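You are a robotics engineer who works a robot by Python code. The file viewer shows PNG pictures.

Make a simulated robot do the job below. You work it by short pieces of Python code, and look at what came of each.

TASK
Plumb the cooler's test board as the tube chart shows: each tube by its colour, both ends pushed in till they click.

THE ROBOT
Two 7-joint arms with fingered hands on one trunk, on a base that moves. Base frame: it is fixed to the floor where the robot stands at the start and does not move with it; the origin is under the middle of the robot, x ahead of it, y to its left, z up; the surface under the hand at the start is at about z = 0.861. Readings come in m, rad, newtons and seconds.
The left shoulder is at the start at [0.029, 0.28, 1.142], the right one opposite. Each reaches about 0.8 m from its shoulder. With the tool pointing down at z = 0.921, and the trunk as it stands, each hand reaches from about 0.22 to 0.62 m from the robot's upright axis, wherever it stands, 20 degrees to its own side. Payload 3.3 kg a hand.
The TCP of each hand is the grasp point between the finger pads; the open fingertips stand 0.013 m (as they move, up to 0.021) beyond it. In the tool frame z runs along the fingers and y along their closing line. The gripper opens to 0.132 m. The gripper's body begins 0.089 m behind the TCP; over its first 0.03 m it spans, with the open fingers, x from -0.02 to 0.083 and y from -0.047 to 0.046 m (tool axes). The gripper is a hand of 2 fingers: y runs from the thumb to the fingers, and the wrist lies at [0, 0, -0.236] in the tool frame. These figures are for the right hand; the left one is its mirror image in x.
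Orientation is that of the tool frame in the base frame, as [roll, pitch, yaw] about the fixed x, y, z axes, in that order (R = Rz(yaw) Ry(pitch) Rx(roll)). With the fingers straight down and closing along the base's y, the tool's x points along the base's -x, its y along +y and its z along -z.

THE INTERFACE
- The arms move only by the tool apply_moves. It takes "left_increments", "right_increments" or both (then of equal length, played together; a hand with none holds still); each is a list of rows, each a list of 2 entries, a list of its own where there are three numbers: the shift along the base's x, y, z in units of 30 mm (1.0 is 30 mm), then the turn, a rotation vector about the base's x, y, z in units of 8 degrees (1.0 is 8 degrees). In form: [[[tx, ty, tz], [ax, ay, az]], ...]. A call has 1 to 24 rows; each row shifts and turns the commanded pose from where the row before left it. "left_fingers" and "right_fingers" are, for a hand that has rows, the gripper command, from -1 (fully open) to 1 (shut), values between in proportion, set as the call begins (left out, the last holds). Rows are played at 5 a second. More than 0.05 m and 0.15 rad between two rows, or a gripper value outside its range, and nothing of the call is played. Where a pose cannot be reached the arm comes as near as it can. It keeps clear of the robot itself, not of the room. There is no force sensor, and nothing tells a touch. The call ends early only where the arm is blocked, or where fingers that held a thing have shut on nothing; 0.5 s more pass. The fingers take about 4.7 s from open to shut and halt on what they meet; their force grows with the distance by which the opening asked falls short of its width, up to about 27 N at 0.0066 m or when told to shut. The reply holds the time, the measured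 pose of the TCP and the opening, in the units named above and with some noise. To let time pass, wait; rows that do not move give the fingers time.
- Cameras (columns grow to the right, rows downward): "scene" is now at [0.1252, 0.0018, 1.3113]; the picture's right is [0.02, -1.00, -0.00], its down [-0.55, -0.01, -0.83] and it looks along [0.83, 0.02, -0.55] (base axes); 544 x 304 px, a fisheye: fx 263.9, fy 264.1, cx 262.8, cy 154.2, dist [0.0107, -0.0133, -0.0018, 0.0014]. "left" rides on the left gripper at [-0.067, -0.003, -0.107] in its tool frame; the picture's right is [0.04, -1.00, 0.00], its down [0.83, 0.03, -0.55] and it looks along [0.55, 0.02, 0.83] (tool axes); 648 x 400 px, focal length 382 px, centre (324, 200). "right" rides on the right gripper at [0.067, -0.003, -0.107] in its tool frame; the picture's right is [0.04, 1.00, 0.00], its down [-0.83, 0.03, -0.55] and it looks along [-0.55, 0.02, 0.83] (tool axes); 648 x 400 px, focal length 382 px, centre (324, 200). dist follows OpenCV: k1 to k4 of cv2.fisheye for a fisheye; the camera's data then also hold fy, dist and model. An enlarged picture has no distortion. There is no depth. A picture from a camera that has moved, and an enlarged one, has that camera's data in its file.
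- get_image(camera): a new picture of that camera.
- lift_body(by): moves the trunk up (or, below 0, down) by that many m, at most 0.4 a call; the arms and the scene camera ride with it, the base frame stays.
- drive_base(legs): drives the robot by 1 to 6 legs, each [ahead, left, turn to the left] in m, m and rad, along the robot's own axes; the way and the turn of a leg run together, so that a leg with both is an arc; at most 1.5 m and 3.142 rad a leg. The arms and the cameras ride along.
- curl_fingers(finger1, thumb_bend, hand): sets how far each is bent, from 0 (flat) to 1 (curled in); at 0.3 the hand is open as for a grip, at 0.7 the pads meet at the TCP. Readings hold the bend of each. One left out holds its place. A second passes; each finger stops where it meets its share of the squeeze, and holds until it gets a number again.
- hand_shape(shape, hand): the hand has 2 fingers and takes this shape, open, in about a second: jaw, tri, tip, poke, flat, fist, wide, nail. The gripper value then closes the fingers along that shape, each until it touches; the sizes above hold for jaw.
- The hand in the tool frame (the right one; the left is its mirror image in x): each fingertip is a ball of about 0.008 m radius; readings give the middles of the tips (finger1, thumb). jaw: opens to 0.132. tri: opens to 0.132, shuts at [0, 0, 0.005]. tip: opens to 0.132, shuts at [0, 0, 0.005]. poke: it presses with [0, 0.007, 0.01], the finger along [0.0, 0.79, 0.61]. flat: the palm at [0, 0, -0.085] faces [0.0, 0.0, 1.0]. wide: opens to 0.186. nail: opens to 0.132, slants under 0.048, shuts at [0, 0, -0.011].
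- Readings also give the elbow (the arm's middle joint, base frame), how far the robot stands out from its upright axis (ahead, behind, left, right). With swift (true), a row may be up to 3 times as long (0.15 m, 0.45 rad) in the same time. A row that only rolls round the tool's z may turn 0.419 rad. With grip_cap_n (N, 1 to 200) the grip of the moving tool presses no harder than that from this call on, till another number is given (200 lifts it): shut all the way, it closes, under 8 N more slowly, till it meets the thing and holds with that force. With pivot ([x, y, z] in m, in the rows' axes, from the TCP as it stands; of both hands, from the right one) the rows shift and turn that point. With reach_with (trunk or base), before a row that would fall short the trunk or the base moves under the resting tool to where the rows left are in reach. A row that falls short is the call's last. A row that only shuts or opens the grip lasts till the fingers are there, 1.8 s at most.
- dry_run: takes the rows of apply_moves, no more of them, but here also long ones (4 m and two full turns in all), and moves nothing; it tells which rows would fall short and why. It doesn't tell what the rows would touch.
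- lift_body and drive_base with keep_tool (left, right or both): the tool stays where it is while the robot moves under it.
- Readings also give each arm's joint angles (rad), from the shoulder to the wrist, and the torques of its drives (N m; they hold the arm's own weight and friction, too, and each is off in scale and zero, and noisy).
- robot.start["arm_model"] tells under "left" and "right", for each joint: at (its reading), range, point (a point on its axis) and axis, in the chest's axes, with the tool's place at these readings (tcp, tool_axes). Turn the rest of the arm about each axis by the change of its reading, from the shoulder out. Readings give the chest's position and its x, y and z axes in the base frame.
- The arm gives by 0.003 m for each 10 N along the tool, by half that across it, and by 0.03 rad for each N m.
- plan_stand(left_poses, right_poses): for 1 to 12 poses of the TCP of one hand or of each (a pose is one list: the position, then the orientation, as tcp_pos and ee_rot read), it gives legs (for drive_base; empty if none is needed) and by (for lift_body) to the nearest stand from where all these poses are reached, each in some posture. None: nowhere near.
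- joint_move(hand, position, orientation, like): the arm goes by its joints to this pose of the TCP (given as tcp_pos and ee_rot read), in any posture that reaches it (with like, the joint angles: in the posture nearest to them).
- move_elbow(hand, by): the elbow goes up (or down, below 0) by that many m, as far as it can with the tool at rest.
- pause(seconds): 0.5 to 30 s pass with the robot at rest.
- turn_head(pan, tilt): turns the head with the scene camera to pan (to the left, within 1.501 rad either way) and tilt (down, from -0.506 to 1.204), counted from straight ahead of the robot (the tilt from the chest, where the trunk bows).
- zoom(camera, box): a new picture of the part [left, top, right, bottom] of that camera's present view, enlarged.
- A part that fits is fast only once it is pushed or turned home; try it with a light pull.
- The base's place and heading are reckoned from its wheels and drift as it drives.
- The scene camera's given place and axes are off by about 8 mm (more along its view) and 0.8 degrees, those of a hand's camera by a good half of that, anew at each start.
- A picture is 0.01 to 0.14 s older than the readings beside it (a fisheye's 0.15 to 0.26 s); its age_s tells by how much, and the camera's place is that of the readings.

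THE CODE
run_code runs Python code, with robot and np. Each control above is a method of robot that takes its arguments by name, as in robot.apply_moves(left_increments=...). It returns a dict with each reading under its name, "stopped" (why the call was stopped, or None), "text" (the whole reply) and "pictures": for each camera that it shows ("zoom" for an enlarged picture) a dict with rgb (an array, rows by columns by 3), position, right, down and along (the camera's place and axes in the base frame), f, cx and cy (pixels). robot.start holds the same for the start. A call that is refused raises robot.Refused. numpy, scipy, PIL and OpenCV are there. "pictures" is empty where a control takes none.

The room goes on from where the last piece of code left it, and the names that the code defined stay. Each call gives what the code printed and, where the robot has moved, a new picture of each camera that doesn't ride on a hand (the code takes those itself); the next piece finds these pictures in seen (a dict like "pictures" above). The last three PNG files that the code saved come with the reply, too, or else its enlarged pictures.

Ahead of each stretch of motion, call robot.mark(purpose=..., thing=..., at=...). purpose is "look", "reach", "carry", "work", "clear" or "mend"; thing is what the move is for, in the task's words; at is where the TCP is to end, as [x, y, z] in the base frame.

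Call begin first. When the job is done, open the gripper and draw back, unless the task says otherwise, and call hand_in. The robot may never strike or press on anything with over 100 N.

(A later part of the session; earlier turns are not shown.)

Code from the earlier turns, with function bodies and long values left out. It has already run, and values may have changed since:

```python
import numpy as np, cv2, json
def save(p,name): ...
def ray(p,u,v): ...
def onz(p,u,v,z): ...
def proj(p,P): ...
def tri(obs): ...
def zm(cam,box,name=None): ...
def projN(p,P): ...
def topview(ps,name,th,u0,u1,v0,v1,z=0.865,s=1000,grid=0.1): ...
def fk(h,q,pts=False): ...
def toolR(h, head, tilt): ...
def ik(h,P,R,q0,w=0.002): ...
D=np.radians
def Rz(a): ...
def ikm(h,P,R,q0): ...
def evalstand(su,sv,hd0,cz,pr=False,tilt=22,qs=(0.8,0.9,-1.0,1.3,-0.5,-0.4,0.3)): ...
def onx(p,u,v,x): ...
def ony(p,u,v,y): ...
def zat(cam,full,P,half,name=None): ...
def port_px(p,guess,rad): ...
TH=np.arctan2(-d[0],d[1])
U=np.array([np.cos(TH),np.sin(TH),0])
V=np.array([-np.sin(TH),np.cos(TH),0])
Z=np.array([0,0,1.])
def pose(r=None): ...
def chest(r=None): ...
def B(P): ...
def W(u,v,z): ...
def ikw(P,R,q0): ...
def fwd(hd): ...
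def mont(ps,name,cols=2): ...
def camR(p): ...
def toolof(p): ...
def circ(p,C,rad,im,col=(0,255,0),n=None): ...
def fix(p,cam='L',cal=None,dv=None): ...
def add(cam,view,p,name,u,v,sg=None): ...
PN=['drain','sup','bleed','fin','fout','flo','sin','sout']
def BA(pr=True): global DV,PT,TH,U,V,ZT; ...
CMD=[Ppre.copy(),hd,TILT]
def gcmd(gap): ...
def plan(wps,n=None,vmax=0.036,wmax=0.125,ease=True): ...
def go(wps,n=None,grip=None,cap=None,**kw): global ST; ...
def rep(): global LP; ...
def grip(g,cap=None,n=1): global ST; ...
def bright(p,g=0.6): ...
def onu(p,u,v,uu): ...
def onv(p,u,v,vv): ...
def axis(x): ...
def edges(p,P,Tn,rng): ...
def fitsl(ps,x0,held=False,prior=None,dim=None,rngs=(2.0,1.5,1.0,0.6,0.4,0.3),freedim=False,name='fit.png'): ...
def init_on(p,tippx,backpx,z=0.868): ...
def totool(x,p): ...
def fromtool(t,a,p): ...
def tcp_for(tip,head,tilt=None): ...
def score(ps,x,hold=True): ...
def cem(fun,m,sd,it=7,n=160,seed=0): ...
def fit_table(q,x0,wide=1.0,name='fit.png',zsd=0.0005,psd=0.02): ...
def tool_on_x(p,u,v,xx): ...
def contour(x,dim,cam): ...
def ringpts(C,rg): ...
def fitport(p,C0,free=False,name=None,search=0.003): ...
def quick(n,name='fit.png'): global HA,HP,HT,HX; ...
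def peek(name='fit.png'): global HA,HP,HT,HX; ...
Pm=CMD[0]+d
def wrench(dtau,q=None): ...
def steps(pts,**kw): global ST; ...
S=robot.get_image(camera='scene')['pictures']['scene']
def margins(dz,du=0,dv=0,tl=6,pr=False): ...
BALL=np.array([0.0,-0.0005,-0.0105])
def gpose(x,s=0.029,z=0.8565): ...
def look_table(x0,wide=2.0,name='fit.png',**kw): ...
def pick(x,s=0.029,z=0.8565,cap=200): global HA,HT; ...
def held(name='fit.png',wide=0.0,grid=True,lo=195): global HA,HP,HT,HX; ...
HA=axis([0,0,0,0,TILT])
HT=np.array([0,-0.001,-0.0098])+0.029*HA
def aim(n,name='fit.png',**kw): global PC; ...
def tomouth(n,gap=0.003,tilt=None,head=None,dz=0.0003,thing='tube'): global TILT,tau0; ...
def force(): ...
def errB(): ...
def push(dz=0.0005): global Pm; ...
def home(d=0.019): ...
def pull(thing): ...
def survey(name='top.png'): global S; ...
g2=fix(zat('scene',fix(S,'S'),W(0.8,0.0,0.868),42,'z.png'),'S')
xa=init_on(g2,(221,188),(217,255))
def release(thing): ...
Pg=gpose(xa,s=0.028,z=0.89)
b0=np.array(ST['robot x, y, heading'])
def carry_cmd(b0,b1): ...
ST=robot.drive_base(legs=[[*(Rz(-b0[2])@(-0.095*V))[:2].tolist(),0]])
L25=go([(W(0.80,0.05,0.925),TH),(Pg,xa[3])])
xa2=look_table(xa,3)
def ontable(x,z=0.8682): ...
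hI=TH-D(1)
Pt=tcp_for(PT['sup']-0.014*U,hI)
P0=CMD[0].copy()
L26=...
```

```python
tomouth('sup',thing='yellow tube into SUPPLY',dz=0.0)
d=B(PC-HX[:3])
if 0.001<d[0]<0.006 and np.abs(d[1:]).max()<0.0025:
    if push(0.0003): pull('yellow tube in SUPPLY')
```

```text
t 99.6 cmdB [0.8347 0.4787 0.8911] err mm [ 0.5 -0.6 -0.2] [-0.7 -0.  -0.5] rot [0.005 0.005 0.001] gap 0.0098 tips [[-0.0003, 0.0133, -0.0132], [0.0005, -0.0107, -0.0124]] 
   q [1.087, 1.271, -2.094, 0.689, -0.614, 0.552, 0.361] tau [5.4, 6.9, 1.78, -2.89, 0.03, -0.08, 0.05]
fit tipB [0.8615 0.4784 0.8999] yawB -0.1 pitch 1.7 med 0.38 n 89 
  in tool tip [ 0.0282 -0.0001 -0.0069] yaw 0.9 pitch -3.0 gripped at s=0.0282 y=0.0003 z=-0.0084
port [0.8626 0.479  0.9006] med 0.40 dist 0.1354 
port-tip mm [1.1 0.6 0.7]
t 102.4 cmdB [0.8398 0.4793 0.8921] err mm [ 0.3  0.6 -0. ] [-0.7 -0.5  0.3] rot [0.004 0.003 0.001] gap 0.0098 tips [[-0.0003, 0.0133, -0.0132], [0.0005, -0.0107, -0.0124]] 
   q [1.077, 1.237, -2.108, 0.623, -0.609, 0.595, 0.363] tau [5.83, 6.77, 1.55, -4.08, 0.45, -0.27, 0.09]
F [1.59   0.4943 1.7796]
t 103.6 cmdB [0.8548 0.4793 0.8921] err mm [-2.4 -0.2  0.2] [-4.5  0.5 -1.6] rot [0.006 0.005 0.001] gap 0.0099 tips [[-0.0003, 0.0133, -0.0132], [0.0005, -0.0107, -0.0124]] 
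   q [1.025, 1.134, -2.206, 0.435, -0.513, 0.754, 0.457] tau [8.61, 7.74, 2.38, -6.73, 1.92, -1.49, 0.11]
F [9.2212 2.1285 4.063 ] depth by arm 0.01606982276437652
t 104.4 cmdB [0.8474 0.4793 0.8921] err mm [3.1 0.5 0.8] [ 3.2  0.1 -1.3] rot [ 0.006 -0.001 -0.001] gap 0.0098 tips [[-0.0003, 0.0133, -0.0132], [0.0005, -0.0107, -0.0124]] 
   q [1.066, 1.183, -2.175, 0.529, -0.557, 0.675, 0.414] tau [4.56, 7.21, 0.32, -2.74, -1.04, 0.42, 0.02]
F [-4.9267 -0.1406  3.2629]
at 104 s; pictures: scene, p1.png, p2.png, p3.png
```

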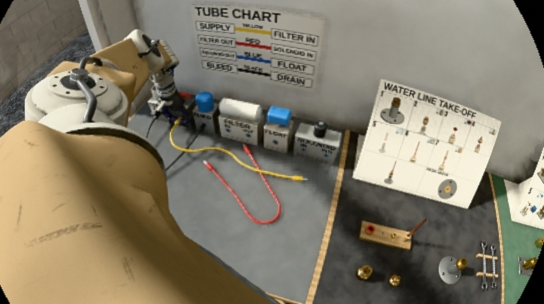

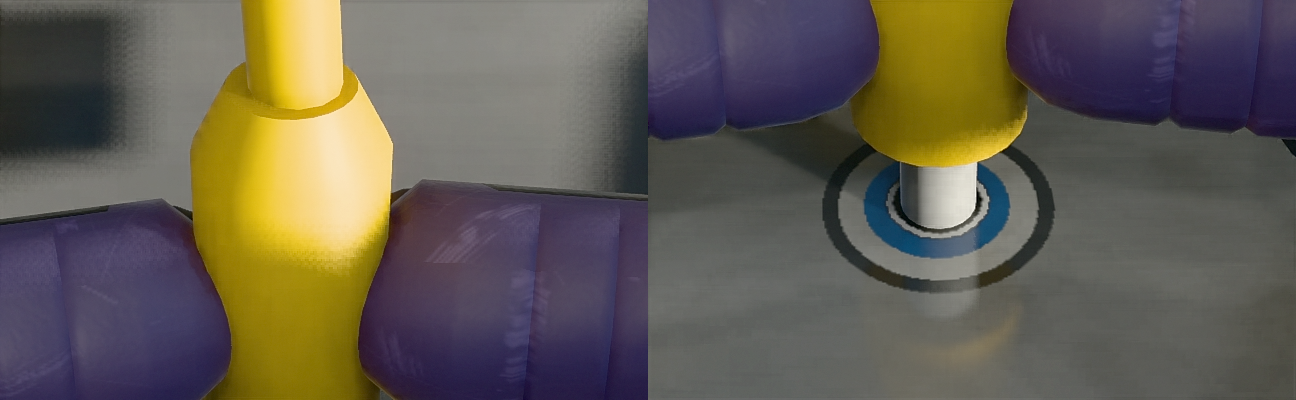

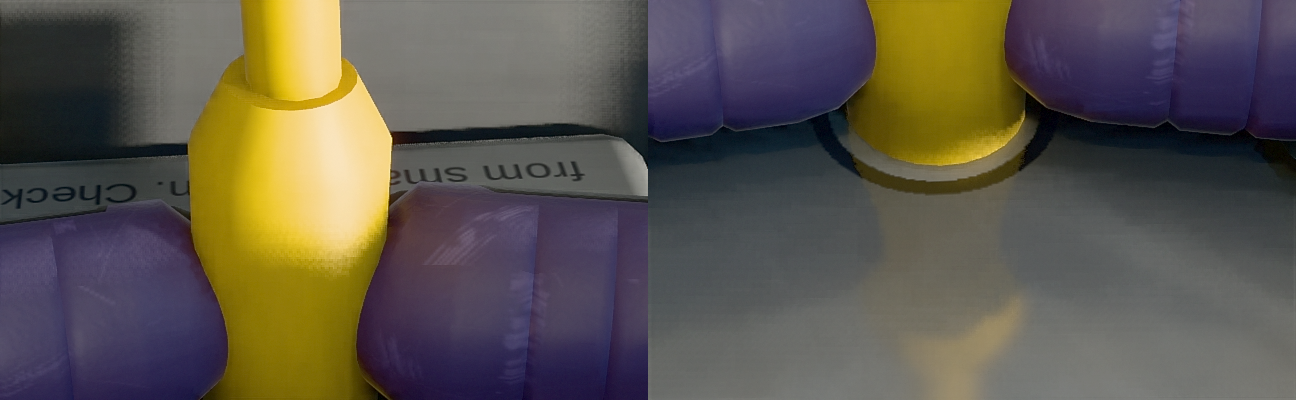

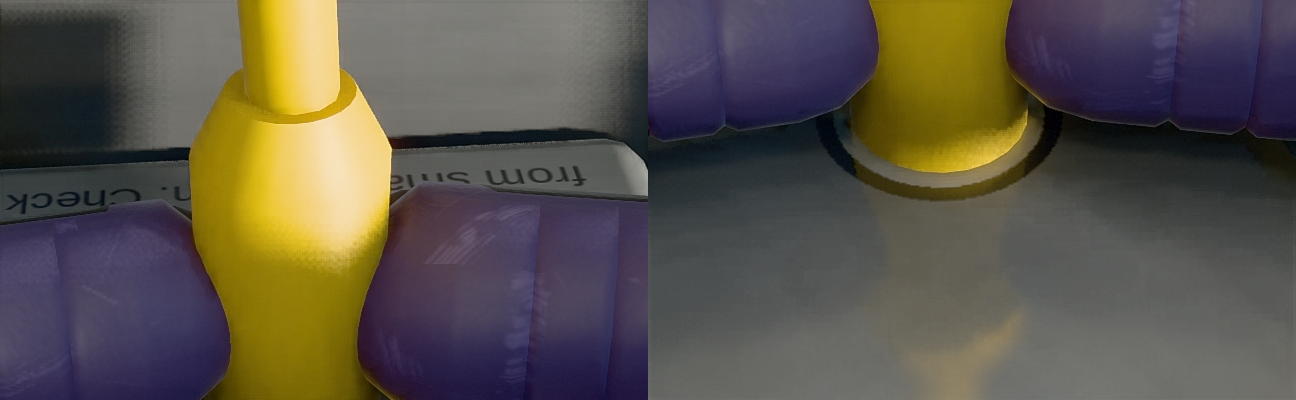

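```python
zs=survey(); P_=onz(fix(S,'S'),298,179,0.868)
g3=fix(zat('scene',fix(S,'S'),P_,42,'z.png'),'S')
```

```text
at 104 s; pictures: top.png, z.png
```

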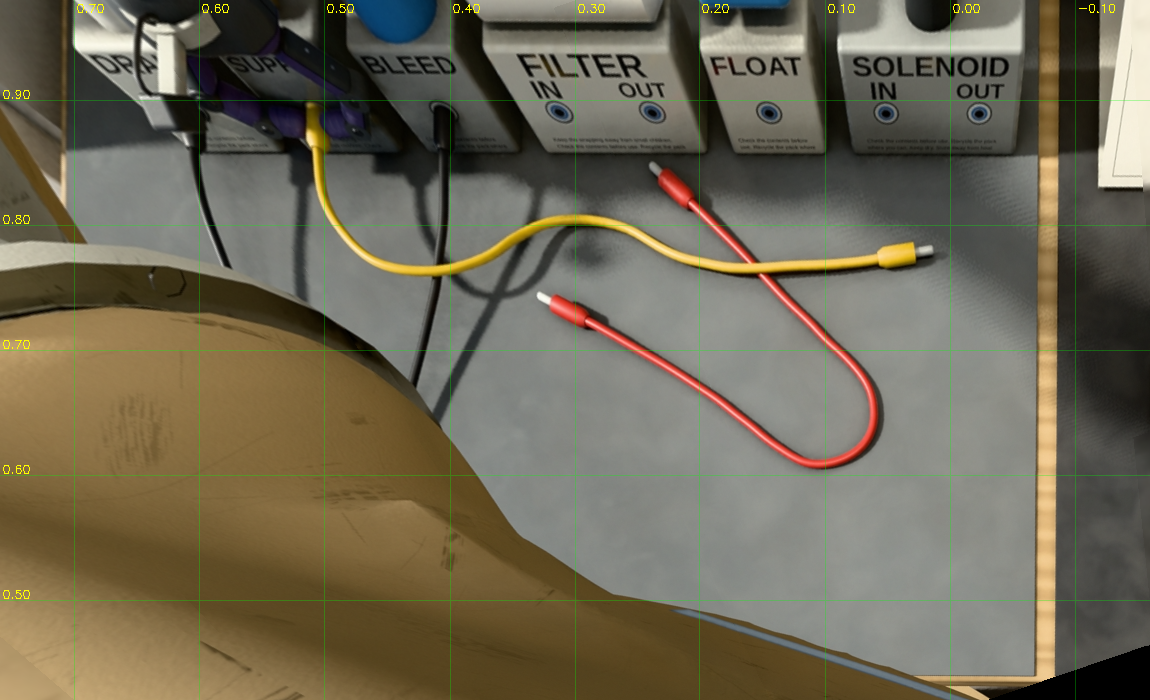

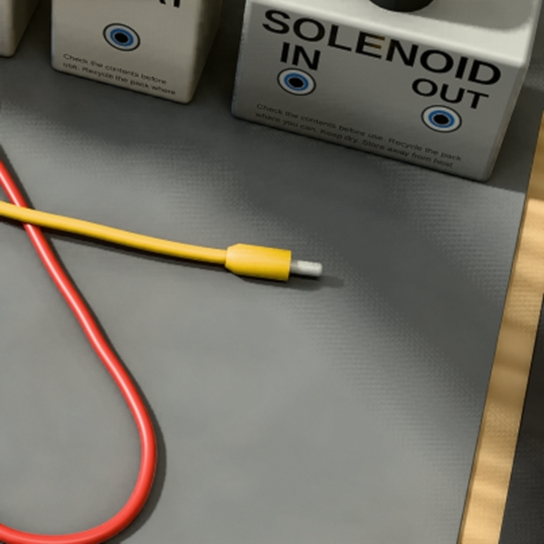

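```python
xb=init_on(g3,(322,270),(226,257)); print(B(xb[:3]),np.degrees(xb[3]-TH))
TILT=D(4); Pg=gpose(xb,s=0.029,z=0.89)
wps=[(CMD[0]-0.025*U+0.04*Z,CMD[1]),(W(0.78,0.36,0.955),TH-D(15)),(W(0.77,0.12,0.94),TH-D(70)),(Pg,xb[3])]
rows,X=plan(wps); print(len(rows),robot.dry_run(left_increments=rows[:24])['text'])
print(ikw(gpose(xb),toolR('left',xb[3],TILT),[1.2,0.5,-1.8,1.0,-1.0,0,-0.4]))
release('yellow tube')
robot.mark(purpose='reach',thing='yellow tube, other end',at=Pg.tolist())
L27=go(wps); save(L27,'l.png'); xb2=look_table(xb,3)
```

```text
[0.7806 0.0135 0.868 ] -80.46278322573725
18 every row is in reach
left fingertips at the last pose, as now bent (base frame): [[0.731, -0.221, 0.902], [0.754, -0.225, 0.902]]
(array([ 1.2092,  0.6577, -1.8152,  1.1956, -0.9666, -0.0861, -0.273 ]), np.float64(3.0279210659094264e-07), np.float64(0.4995125655183834))
None
t 105.7 cmdB [0.8474 0.4793 0.8921] err mm [ 1.7 -0.1  0.2] [-0.4  0.5 -0.8] rot [ 0.005  0.003 -0.   ] gap 0.0275 tips [[0.0001, 0.022, -0.0111], [-0.0005, -0.0227, -0.0111]] 
   q [1.072, 1.192, -2.171, 0.545, -0.562, 0.667, 0.41] tau [5.98, 7.17, 1.25, -3.56, 0.04, 0.03, 0.06]
t 109.8 cmdB [0.7754 0.0413 0.89  ] err mm [ 1.3 -0.6  0.4] [0.9 0.2 0.1] rot [0.001 0.001 0.002] gap 0.0274 tips [[0.0001, 0.022, -0.0111], [-0.0005, -0.0227, -0.0111]] 
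   q [1.381, 0.698, -1.977, 1.353, -0.951, -0.03, -0.136] tau [11.72, 0.04, 4.84, -0.28, 0.08, 0.11, 0.03]
fit tipB [0.7769 0.0148 0.8669] yawB -80.8 pitch 0.0 med 0.29 n 100
at 110 s; pictures: scene, l.png, fit.png
```

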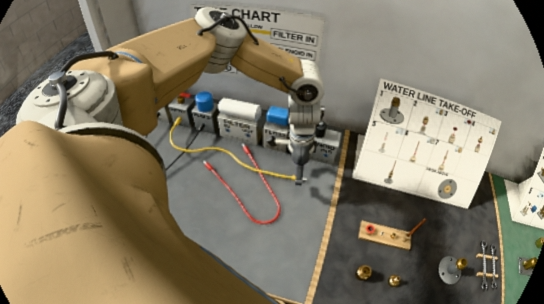

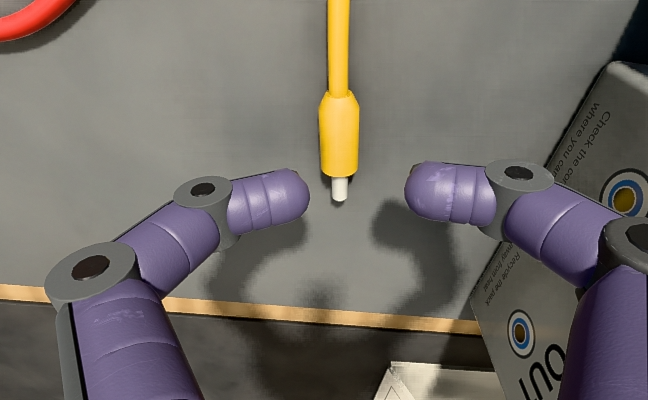

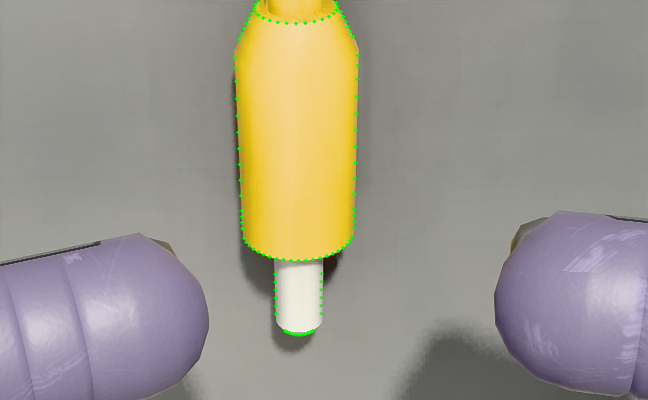

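```python
x=pick(ontable(xb2),s=0.0295)
def okgrip(x,x0): 
    s=HT[0]/HA[0]; return abs(x[4])<0.06 and abs((x[3]-x0[3]+np.pi)%(2*np.pi)-np.pi)<0.1 and 0.0255<s<0.034
if okgrip(x,xb2):
    TILT=D(5); hI=TH
    Pt=tcp_for(PT['fin']+W(0.003,-0.003,0)-0.015*U,hI)
    robot.mark(purpose='carry',thing='yellow tube, other end',at=Pt.tolist())
    P0=CMD[0].copy()
    L28=go([(P0+0.02*Z,CMD[1],D(4)),(W(0.67,0.11,0.945),TH-D(80),D(4)),(W(0.635,0.23,0.945),TH-D(45),D(4)),(W(0.72,0.297,0.925),TH-D(10)),(Pt,hI)]); save(L28,'l.png'); aim('fin')
```

```text
t 111.1 cmdB [0.7707 0.0439 0.8565] err mm [ 0.5 -0.2  2.7] [-2.6  2.2  3.7] rot [ 0.004 -0.003  0.002] gap 0.0287 tips [[-0.0002, 0.0215, -0.0116], [-0.0008, -0.0224, -0.0117]] 
   q [1.304, 0.665, -1.99, 1.283, -0.885, -0.04, -0.173] tau [9.33, -0.37, 3.45, 0.09, 0.51, 0.26, 0.03]
None
t 112.8 cmdB [0.7707 0.0439 0.8565] err mm [-0.3  0.4  0.6] [-0.8  1.3  1.3] rot [ 0.003 -0.003  0.001] gap 0.0118 tips [[-0.0006, 0.0104, -0.0135], [0.0005, -0.0136, -0.013]] 
   q [1.3, 0.665, -1.99, 1.283, -0.88, -0.044, -0.173] tau [10.56, 0.96, 3.59, 1.03, -0.31, 0.46, 0.08]
fit tipB [0.778  0.0159 0.8682] yawB -79.5 pitch 0.6 med 0.56 n 87 
  in tool tip [ 0.0307 -0.0034 -0.0083] yaw 1.3 pitch -3.2 gripped at s=0.0308 y=-0.0027 z=-0.0100
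t 117.5 cmdB [0.8161 0.2938 0.8897] err mm [-0.4 -0.3  0.8] [-1.8  0.3  1.4] rot [ 0.002  0.003 -0.003] gap 0.0093 tips [[-0.0001, 0.0103, -0.0128], [0.0005, -0.0136, -0.013]] 
   q [1.37, 1.255, -2.066, 1.379, -0.82, 0.0, 0.752] tau [7.12, 2.61, 4.15, -0.59, 0.1, -0.17, 0.05]
fit tipB [0.8439 0.2971 0.8992] yawB 2.3 pitch -1.2 med 0.38 n 87 
  in tool tip [ 0.0304 -0.0036 -0.0057] yaw 2.4 pitch -6.1 gripped at s=0.0306 y=-0.0023 z=-0.0089
port [0.8604 0.2977 0.8998] med 0.42 dist 0.1500 
port-tip mm [16.5  0.6  0.6]
at 119 s; pictures: scene, l.png, fit.png
```

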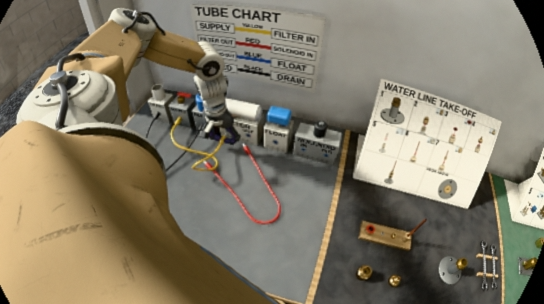

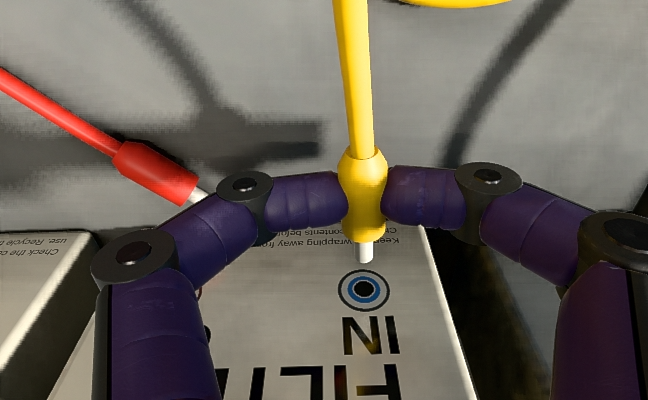

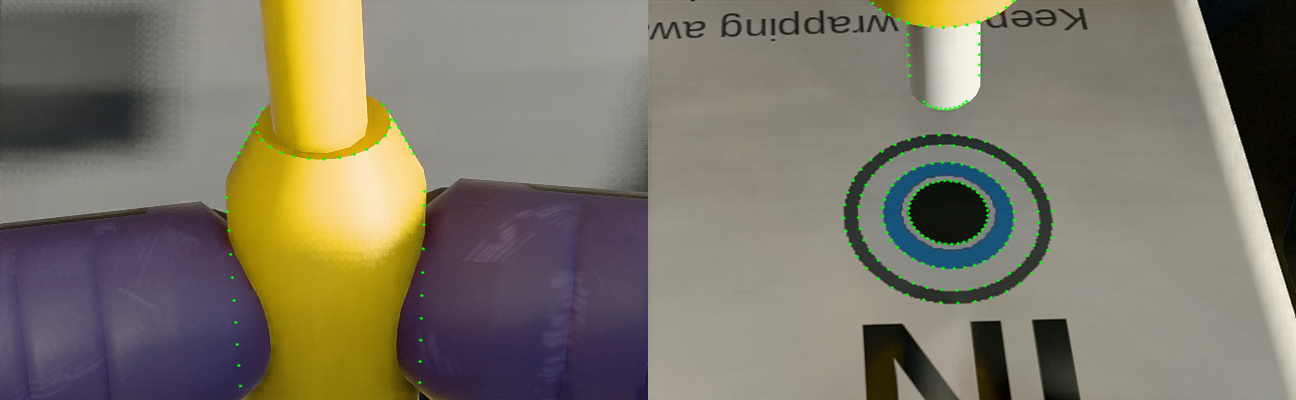

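```python
def plug(n,thing,**kw):
    tomouth(n,thing=thing,dz=0.0,**kw)
    d=B(PC-HX[:3])
    if 0.0005<d[0]<0.006 and np.abs(d[1:]).max()<0.0025:
        if push(0.0003): pull(thing)
plug('fin','yellow tube into FILTER IN',tilt=D(6),head=TH-D(1.5))
```

```text
t 120.5 cmdB [0.8296 0.2952 0.8897] err mm [-0.7  0.1 -0.6] [-1.7 -0.2  0.3] rot [-0.002  0.003  0.002] gap 0.0093 tips [[-0.0001, 0.0103, -0.0128], [0.0005, -0.0136, -0.013]] 
   q [1.36, 1.236, -2.066, 1.323, -0.796, 0.023, 0.71] tau [7.27, 1.81, 4.13, -1.09, 0.04, -0.1, 0.02]
fit tipB [0.8579 0.2978 0.8983] yawB 1.1 pitch -0.2 med 0.41 n 87 
  in tool tip [ 0.0307 -0.0037 -0.0053] yaw 2.5 pitch -6.0 gripped at s=0.0309 y=-0.0024 z=-0.0085
port [0.8608 0.2966 0.9002] med 0.49 dist 0.1391 
port-tip mm [ 2.9 -1.2  1.9]
t 123.3 cmdB [0.8365 0.2939 0.8919] err mm [-2.3 -0.9  0.2] [-1.3  1.2  0.2] rot [-0.002  0.004  0.002] gap 0.0087 tips [[-0.0001, 0.0103, -0.0128], [-0.0001, -0.0137, -0.013]] 
   q [1.363, 1.218, -2.063, 1.286, -0.808, 0.044, 0.7] tau [7.87, 1.74, 4.33, -1.53, 0.42, -0.29, 0.0]
F [ 1.5756 -0.1107 -0.5842]
t 124.3 cmdB [0.8515 0.2939 0.8919] err mm [-2.7 -0.5 -0.9] [-4.8  1.5 -0.4] rot [0.003 0.005 0.002] gap 0.0086 tips [[-0.0001, 0.0103, -0.0128], [-0.0001, -0.0137, -0.013]] 
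   q [1.353, 1.171, -2.063, 1.192, -0.808, 0.094, 0.675] tau [11.39, 2.42, 5.83, -3.1, 2.02, -1.34, 0.08]
F [8.1877 0.0161 1.2311] depth by arm 0.01572477167933663
t 125.2 cmdB [0.8437 0.2939 0.8919] err mm [2.9 0.4 0.1] [ 1.8  0.7 -0.1] rot [-0.001  0.001  0.002] gap 0.0087 tips [[-0.0001, 0.0103, -0.0128], [-0.0001, -0.0137, -0.013]] 
   q [1.358, 1.192, -2.056, 1.229, -0.806, 0.07, 0.682] tau [7.17, 2.24, 3.31, 0.48, -0.76, 0.6, 0.08]
F [-4.4081 -0.6452  2.7171]
at 125 s; pictures: scene, p1.png, p2.png, p3.png
```

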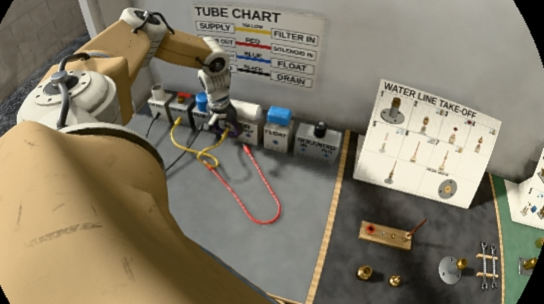

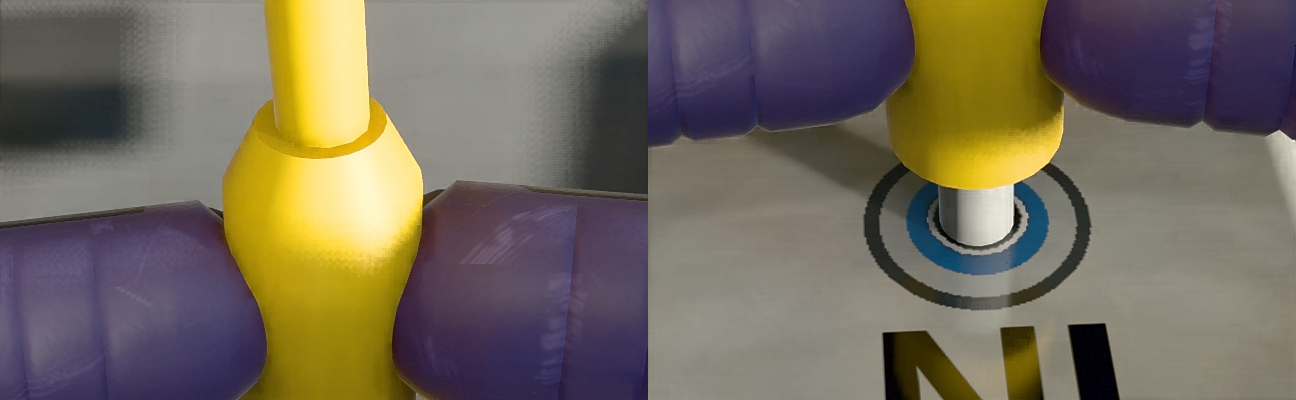

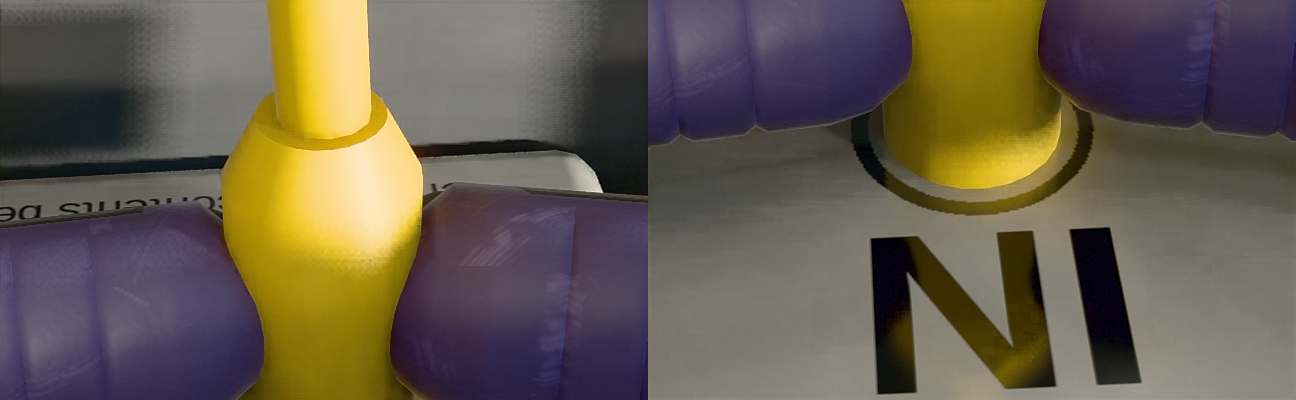

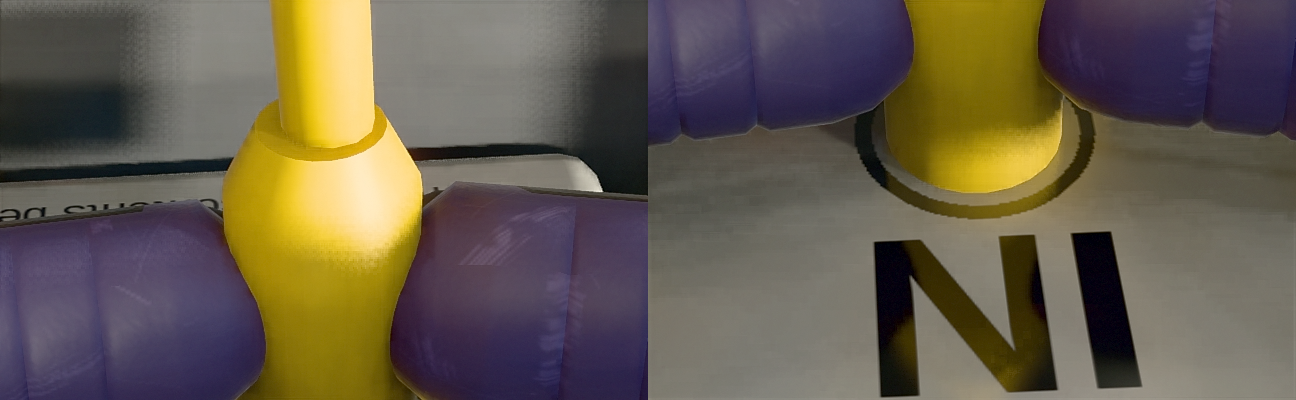

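```python
zs=survey(); g4=fix(zat('scene',fix(S,'S'),W(0.76,0.28,0.875),50,'z.png'),'S'); save(LP,'l.png')
```

```text
at 125 s; pictures: top.png, z.png, l.png
```

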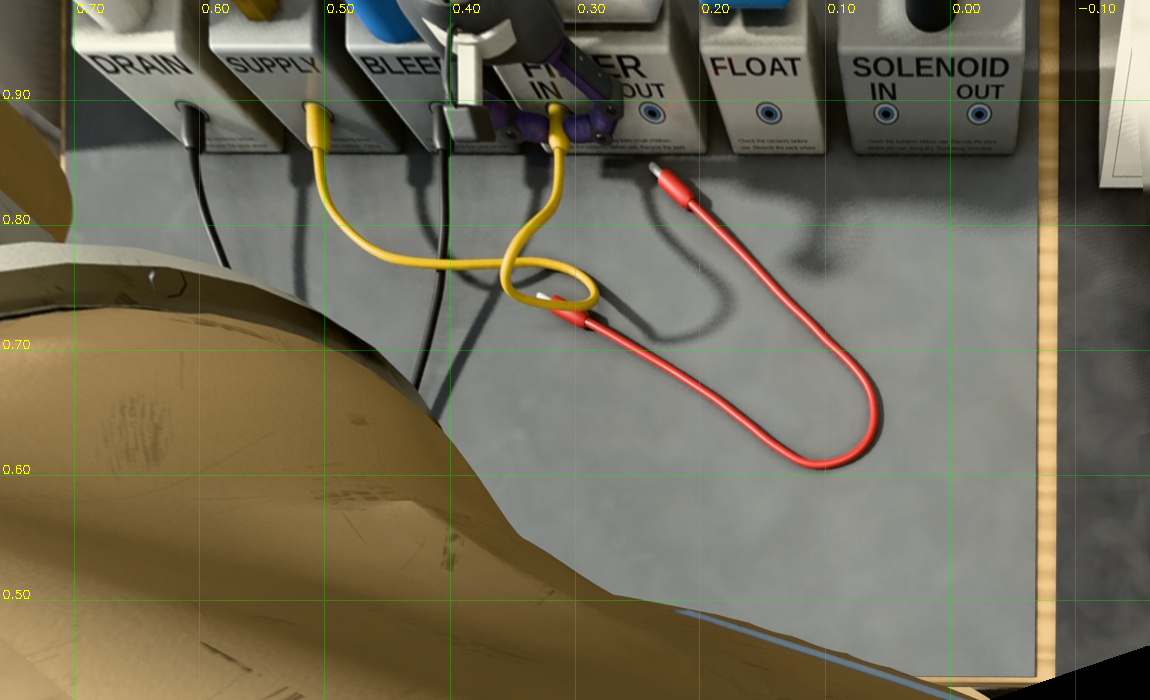

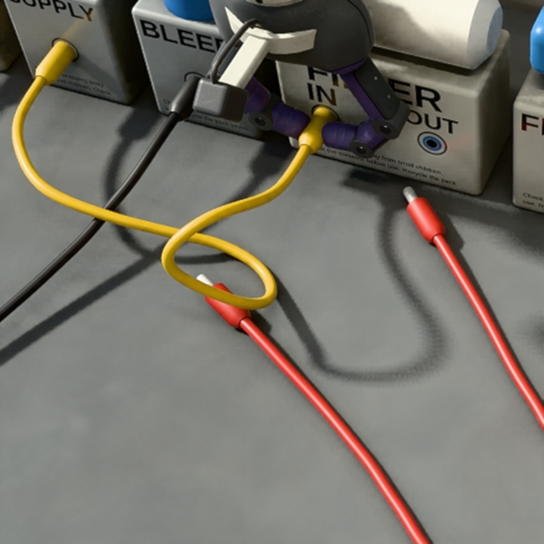

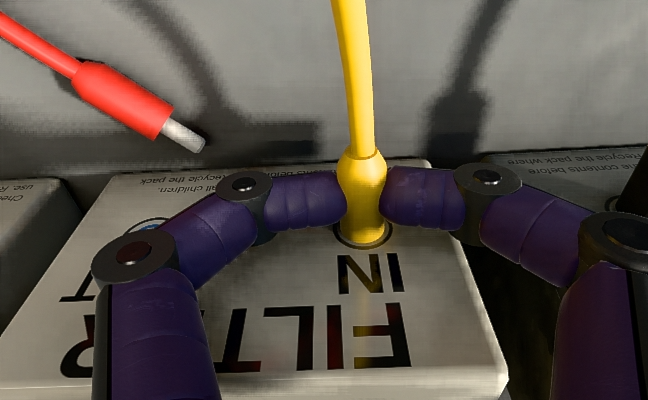

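```python
xr=look_table(init_on(fix(LP),(199,144),(78,72)),1.5,name=None); xr=ontable(xr); print(B(xr[:3]))
TILT=D(4); hR=TH+D(23)
def gpose2(x,h,s,z):
    P=x[:3]-s*axis(x)-toolR('left',h,TILT)@BALL; P[2]=z; return P
Pg=gpose2(xr,hR,0.0305,0.885); print(B(Pg))
release('yellow tube')
robot.mark(purpose='reach',thing='red tube',at=Pg.tolist())
L29=go([(CMD[0]-0.01*U+0.03*Z,CMD[1],D(6)),(W(0.824,0.225,0.922),TH+D(10)),(Pg,hR)],n=11); save(L29,'l.png'); xr2=look_table(xr,2)
fitport(fix(zat('left',fix(LP),PT['fout'],50)),PT['fout'],search=0.008)
```

```text
fit tipB [0.8462 0.2391 0.8675] yawB 46.7 pitch 0.1 med 0.14 n 100 
[0.8457 0.2394 0.8682]
[0.8257 0.217  0.885 ]
None
t 126.4 cmdB [0.8437 0.2939 0.8919] err mm [-1.1  0.4 -0.8] [-0.8 -0.   0.3] rot [-0.     0.001  0.   ] gap 0.0285 tips [[0.0, 0.0215, -0.0108], [0.0, -0.023, -0.0107]] 
   q [1.356, 1.194, -2.058, 1.236, -0.808, 0.068, 0.686] tau [8.2, 2.77, 4.03, -0.77, 0.0, -0.05, 0.08]
t 129.1 cmdB [0.8257 0.217  0.885 ] err mm [-1.7 -0.4  0.2] [-2.5 -0.4  0.5] rot [ 0.005  0.004 -0.001] gap 0.029 tips [[0.0, 0.0215, -0.0108], [0.0, -0.023, -0.0107]] 
   q [1.321, 1.037, -1.96, 1.299, -0.937, -0.04, 1.292] tau [9.82, 1.8, 4.2, -0.77, -0.01, 0.06, 0.01]
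fit tipB [0.8458 0.2408 0.8673] yawB 46.4 pitch 0.0 med 0.27 n 103 
port [0.8593 0.2277 0.9002] med 0.48 dist 0.1383
at 129 s; pictures: scene, l.png, fit.png
```

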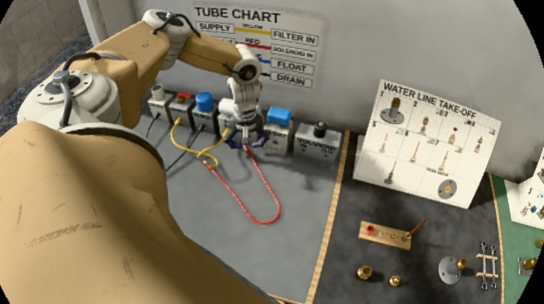

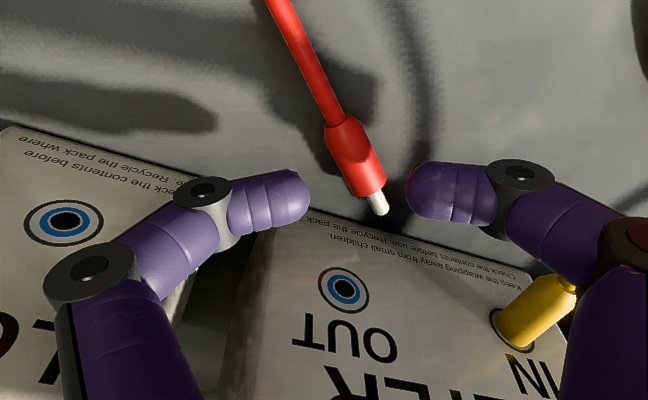

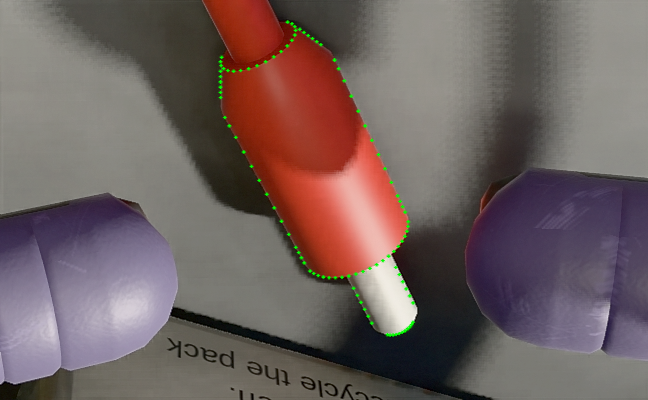

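```python
Pg=CMD[0]+gpose2(ontable(xr2),hR,0.030,0)-toolof(LP)[0]; Pg[2]=0.8565
go([(Pg,hR)],n=5); L30=grip(1.0,cap=200); save(L30,'l.png')
HA=axis([0,0,0,-0.15,TILT]); HT=np.array([0,-0.001,-0.0100])+0.030*HA
x=held(wide=0.7)
```

```text
t 130.6 cmdB [0.8278 0.2188 0.8565] err mm [-0.4 -0.5  2.5] [-1.7  0.3  3. ] rot [ 0.006  0.004 -0.001] gap 0.0298 tips [[0.0003, 0.0213, -0.012], [0.0008, -0.0229, -0.0117]] 
   q [1.243, 0.976, -1.963, 1.176, -0.866, 0.0, 1.255] tau [8.64, 1.78, 3.03, -0.93, 0.39, -0.22, 0.04]
None
t 131.3 cmdB [0.8278 0.2188 0.8565] err mm [1.  0.4 0. ] [-0.   0.1 -0.4] rot [ 0.004  0.    -0.001] gap 0.0151 tips [[-0.0001, 0.0107, -0.015], [0.0003, -0.0122, -0.0155]] 
   q [1.237, 0.974, -1.963, 1.175, -0.86, -0.003, 1.257] tau [9.26, 2.17, 3.79, 0.35, 0.06, 0.31, 0.04]
fit tipB [0.8499 0.2357 0.8671] yawB 34.3 pitch 0.1 med 0.42 n 89 
  in tool tip [ 0.0276 -0.0069 -0.009 ] yaw 11.4 pitch -3.9 gripped at s=0.0282 y=-0.0014 z=-0.0110
at 131 s; pictures: scene, l.png, fit.png
```

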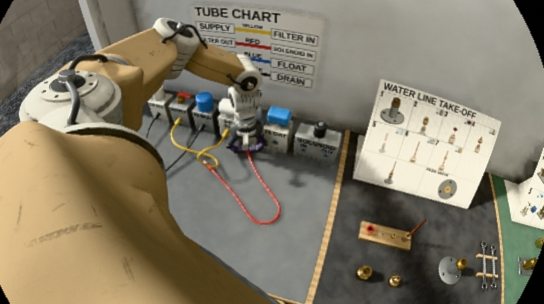

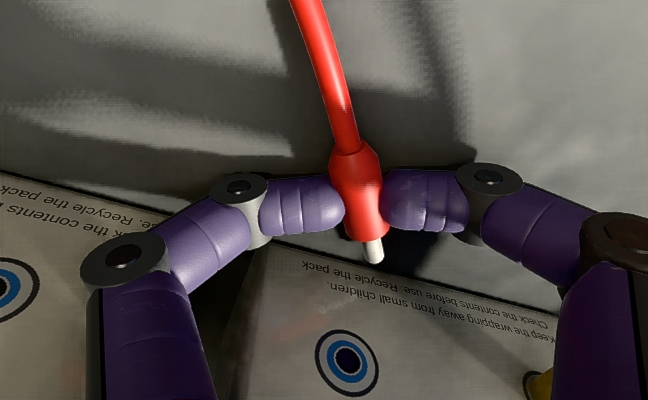

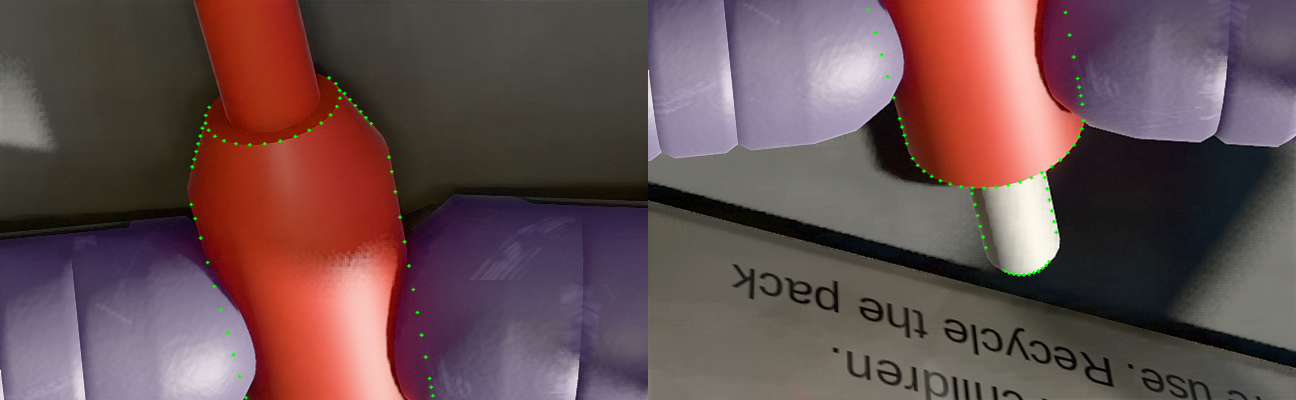

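```python
TILT=D(6); hI=TH-D(8)
Pt=tcp_for(PT['sin']-0.015*U,hI)
robot.mark(purpose='carry',thing='red tube',at=Pt.tolist())
P0=CMD[0].copy()
L31=go([(P0+0.012*Z-0.004*U,CMD[1],D(4)),(W(0.735,0.115,0.885),TH+D(25),D(4)),(W(0.70,0.03,0.89),TH+D(5),D(4)),(W(0.76,0.02,0.895),TH-D(8)),(Pt,hI)]); save(L31,'l.png'); aim('sin')
```

```text
t 134.6 cmdB [0.8158 0.0488 0.8888] err mm [-0.1 -2.1 -0.5] [-1.  -0.6  0.5] rot [ 0.002  0.006 -0.001] gap 0.0103 tips [[-0.0004, 0.011, -0.0134], [-0.0005, -0.0137, -0.0133]] 
   q [1.37, 0.642, -1.969, 1.21, -0.979, -0.066, 1.056] tau [12.62, 1.27, 4.13, -0.2, 0.06, -0.09, 0.1]
fit tipB [0.8423 0.0498 0.8984] yawB 1.0 pitch 2.1 med 0.28 n 88 
  in tool tip [ 0.0278 -0.0054 -0.0065] yaw 9.1 pitch -3.5 gripped at s=0.0282 y=-0.0010 z=-0.0082
port [0.8573 0.051  0.9008] med 0.43 dist 0.1455 
port-tip mm [15.   1.2  2.3]
at 135 s; pictures: scene, l.png, fit.png
```

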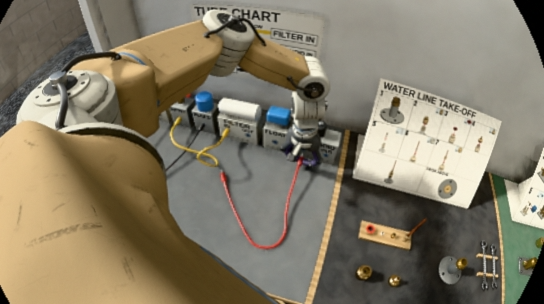

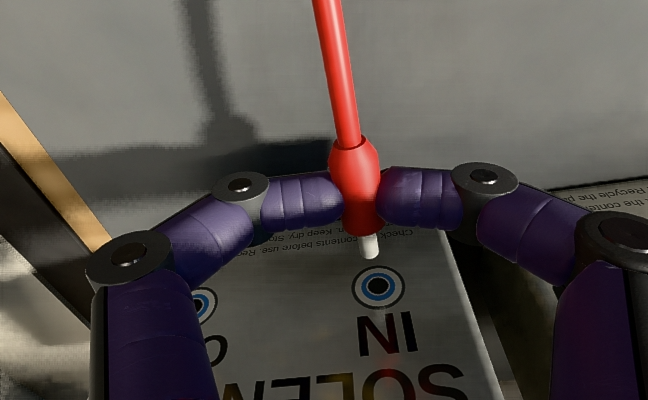

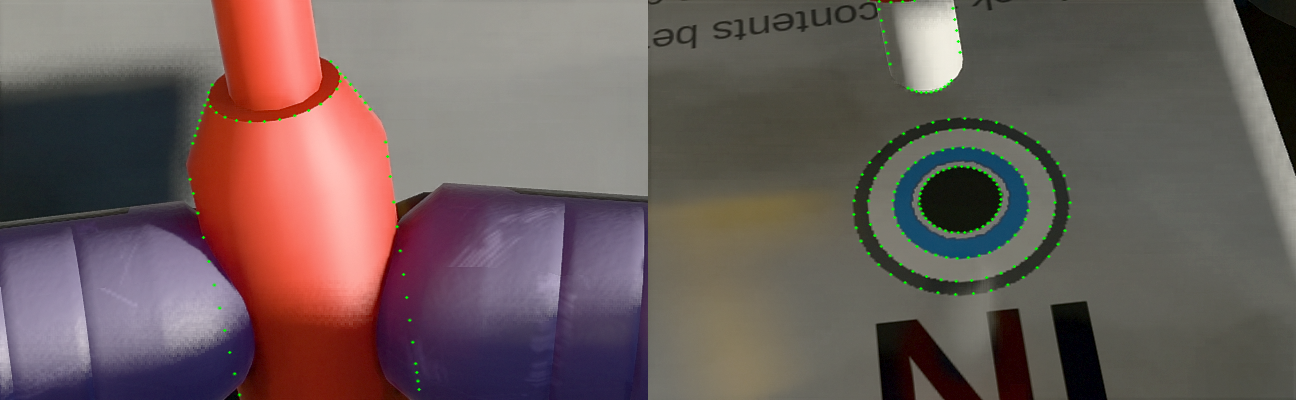

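```python
plug('sin','red tube into SOLENOID IN',tilt=D(6),head=TH-D(5))
```

```text
t 135.6 cmdB [0.8279 0.0485 0.8911] err mm [ 0.1 -0.1  1.2] [ 0.4  1.  -0. ] rot [ 0.004  0.006 -0.003] gap 0.0103 tips [[-0.0004, 0.011, -0.0134], [-0.0005, -0.0137, -0.0133]] 
   q [1.37, 0.62, -1.962, 1.133, -0.991, -0.035, 1.063] tau [13.5, 1.22, 4.14, -0.33, -0.02, -0.07, 0.03]
fit tipB [0.8558 0.0525 0.9003] yawB 3.8 pitch 2.2 med 0.20 n 86 
  in tool tip [ 0.0279 -0.0054 -0.0065] yaw 9.0 pitch -3.4 gripped at s=0.0283 y=-0.0010 z=-0.0082
port [0.8584 0.0517 0.8998] med 0.53 dist 0.1377 
port-tip mm [ 2.6 -0.7 -0.5]
t 136.7 cmdB [0.8344 0.0478 0.8909] err mm [ 0.2 -0.7  0.5] [-1.6 -0.2 -0.2] rot [ 0.003  0.006 -0.004] gap 0.0103 tips [[-0.0004, 0.011, -0.0134], [-0.0005, -0.0137, -0.0133]] 
   q [1.368, 0.602, -1.967, 1.082, -0.988, -0.01, 1.038] tau [13.4, 0.83, 3.82, -1.29, 0.25, -0.45, 0.03]
F [ 2.2165 -0.1158 -2.2852]
t 137.8 cmdB [0.8494 0.0478 0.8909] err mm [-2.   1.3  0.9] [-4.4  1.5  1.1] rot [ 0.004  0.006 -0.002] gap 0.0114 tips [[0.0001, 0.0112, -0.014], [-0.0005, -0.0137, -0.0133]] 
   q [1.361, 0.56, -1.981, 0.963, -0.984, 0.049, 0.984] tau [17.08, 1.34, 4.97, -3.17, 2.68, -1.75, -0.04]
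F [11.2193 -4.1553 -4.4292] depth by arm 0.016300992838957595
t 138.7 cmdB [0.8422 0.0478 0.8909] err mm [ 3.4  0.  -0.3] [ 3.8  0.5 -0.2] rot [ 0.004 -0.     0.001] gap 0.0113 tips [[0.0001, 0.0112, -0.014], [-0.0005, -0.0137, -0.0133]] 
   q [1.365, 0.581, -1.97, 1.014, -0.986, 0.016, 1.009] tau [11.47, -0.9, 4.28, 1.4, -0.14, 1.12, 0.06]
F [-4.3816 -1.9357 -2.1041]
at 139 s; pictures: scene, p1.png, p2.png, p3.png
```

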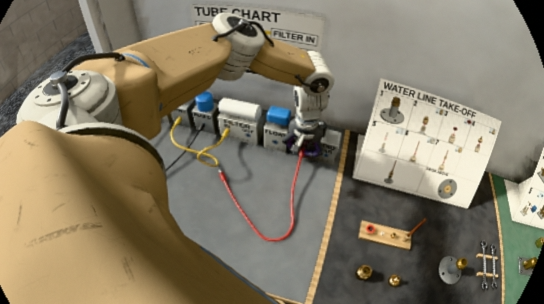

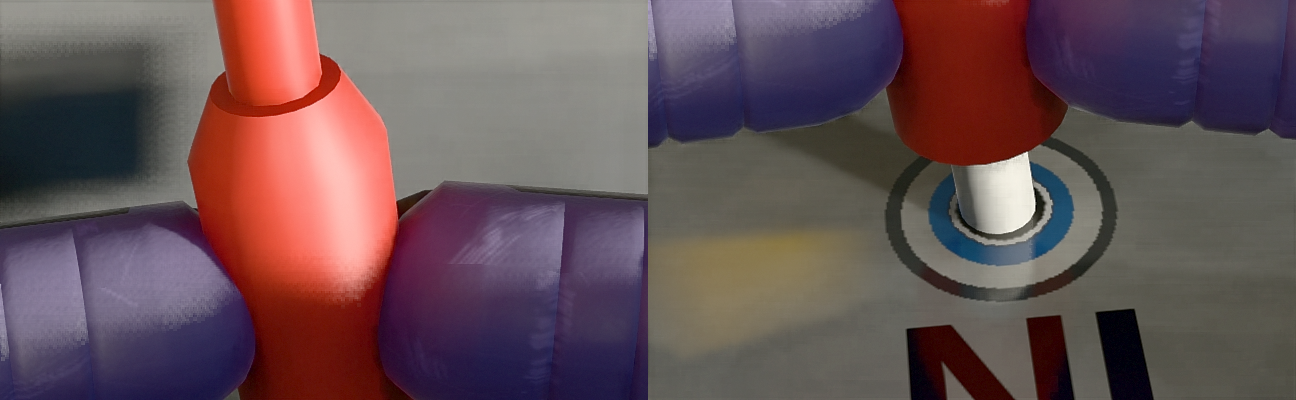

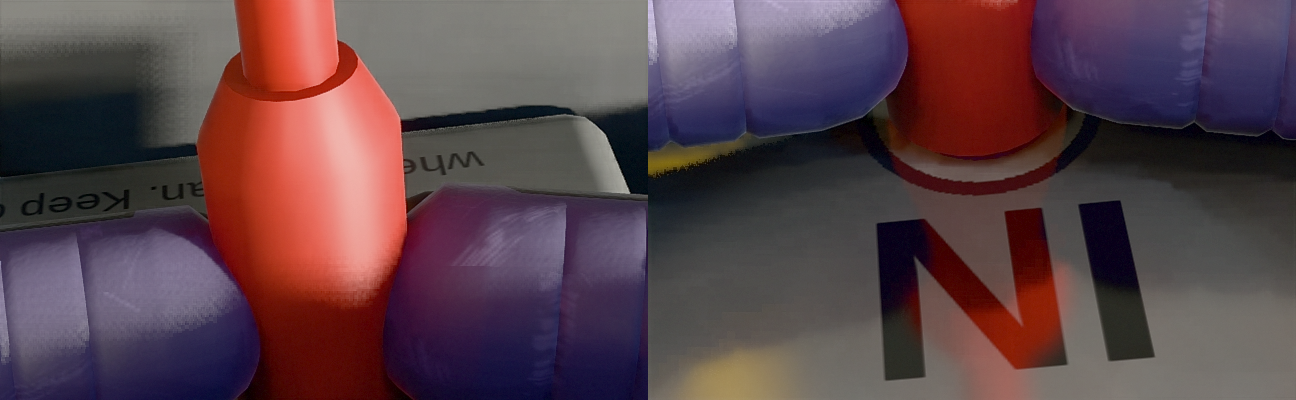

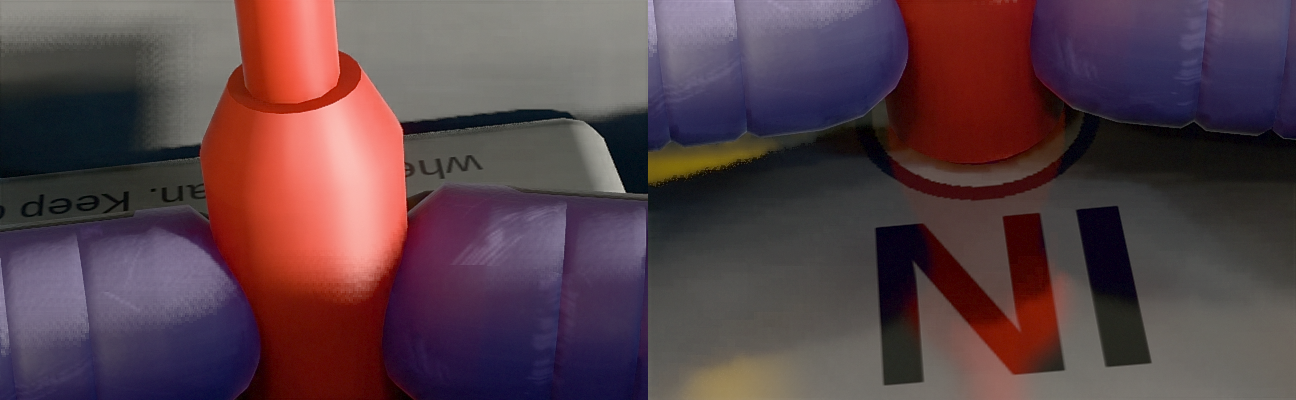

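```python
robot.mark(purpose='work',thing='red tube into SOLENOID IN',at=(Pm+0.0205*U).tolist())
TILT=D(7)
go([(Pm+0.0205*U+0.0012*V+0.0005*Z,TH-D(2))],n=4); print(force()); peek('p2.png')
P0=CMD[0].copy(); d=-errB()[0]+0.005; robot.mark(purpose='work',thing='red tube in SOLENOID IN, light pull',at=(P0-d*U).tolist())
steps([P0-k*d*U for k in (0.35,0.7,1)]); print('F',force()); peek('p3.png')
zs=survey()
```

```text
t 139.8 cmdB [0.8509 0.049  0.8914] err mm [-3.9 -1.3 -0.4] [-5.2 -0.3 -0.5] rot [ 0.007  0.007 -0.006] gap 0.0109 tips [[0.0001, 0.0112, -0.014], [-0.0005, -0.0137, -0.0133]] 
   q [1.358, 0.572, -1.96, 0.997, -0.991, 0.005, 1.042] tau [16.77, 2.68, 4.29, -3.22, 1.46, -1.8, 0.07]
[ 9.1076 -0.7147 -1.1864]
t 140.8 cmdB [0.8414 0.049  0.8914] err mm [ 3.8 -1.   1.1] [2.2 0.4 0.6] rot [0.004 0.003 0.004] gap 0.0102 tips [[-0.0001, 0.0114, -0.0134], [-0.0005, -0.0137, -0.0133]] 
   q [1.382, 0.593, -1.997, 1.07, -0.974, -0.009, 1.101] tau [10.79, -0.22, 3.52, 1.2, -1.45, 1.18, 0.17]
F [-6.9446  1.8838  1.3717]
at 141 s; pictures: scene, p2.png, p3.png, top.png
```

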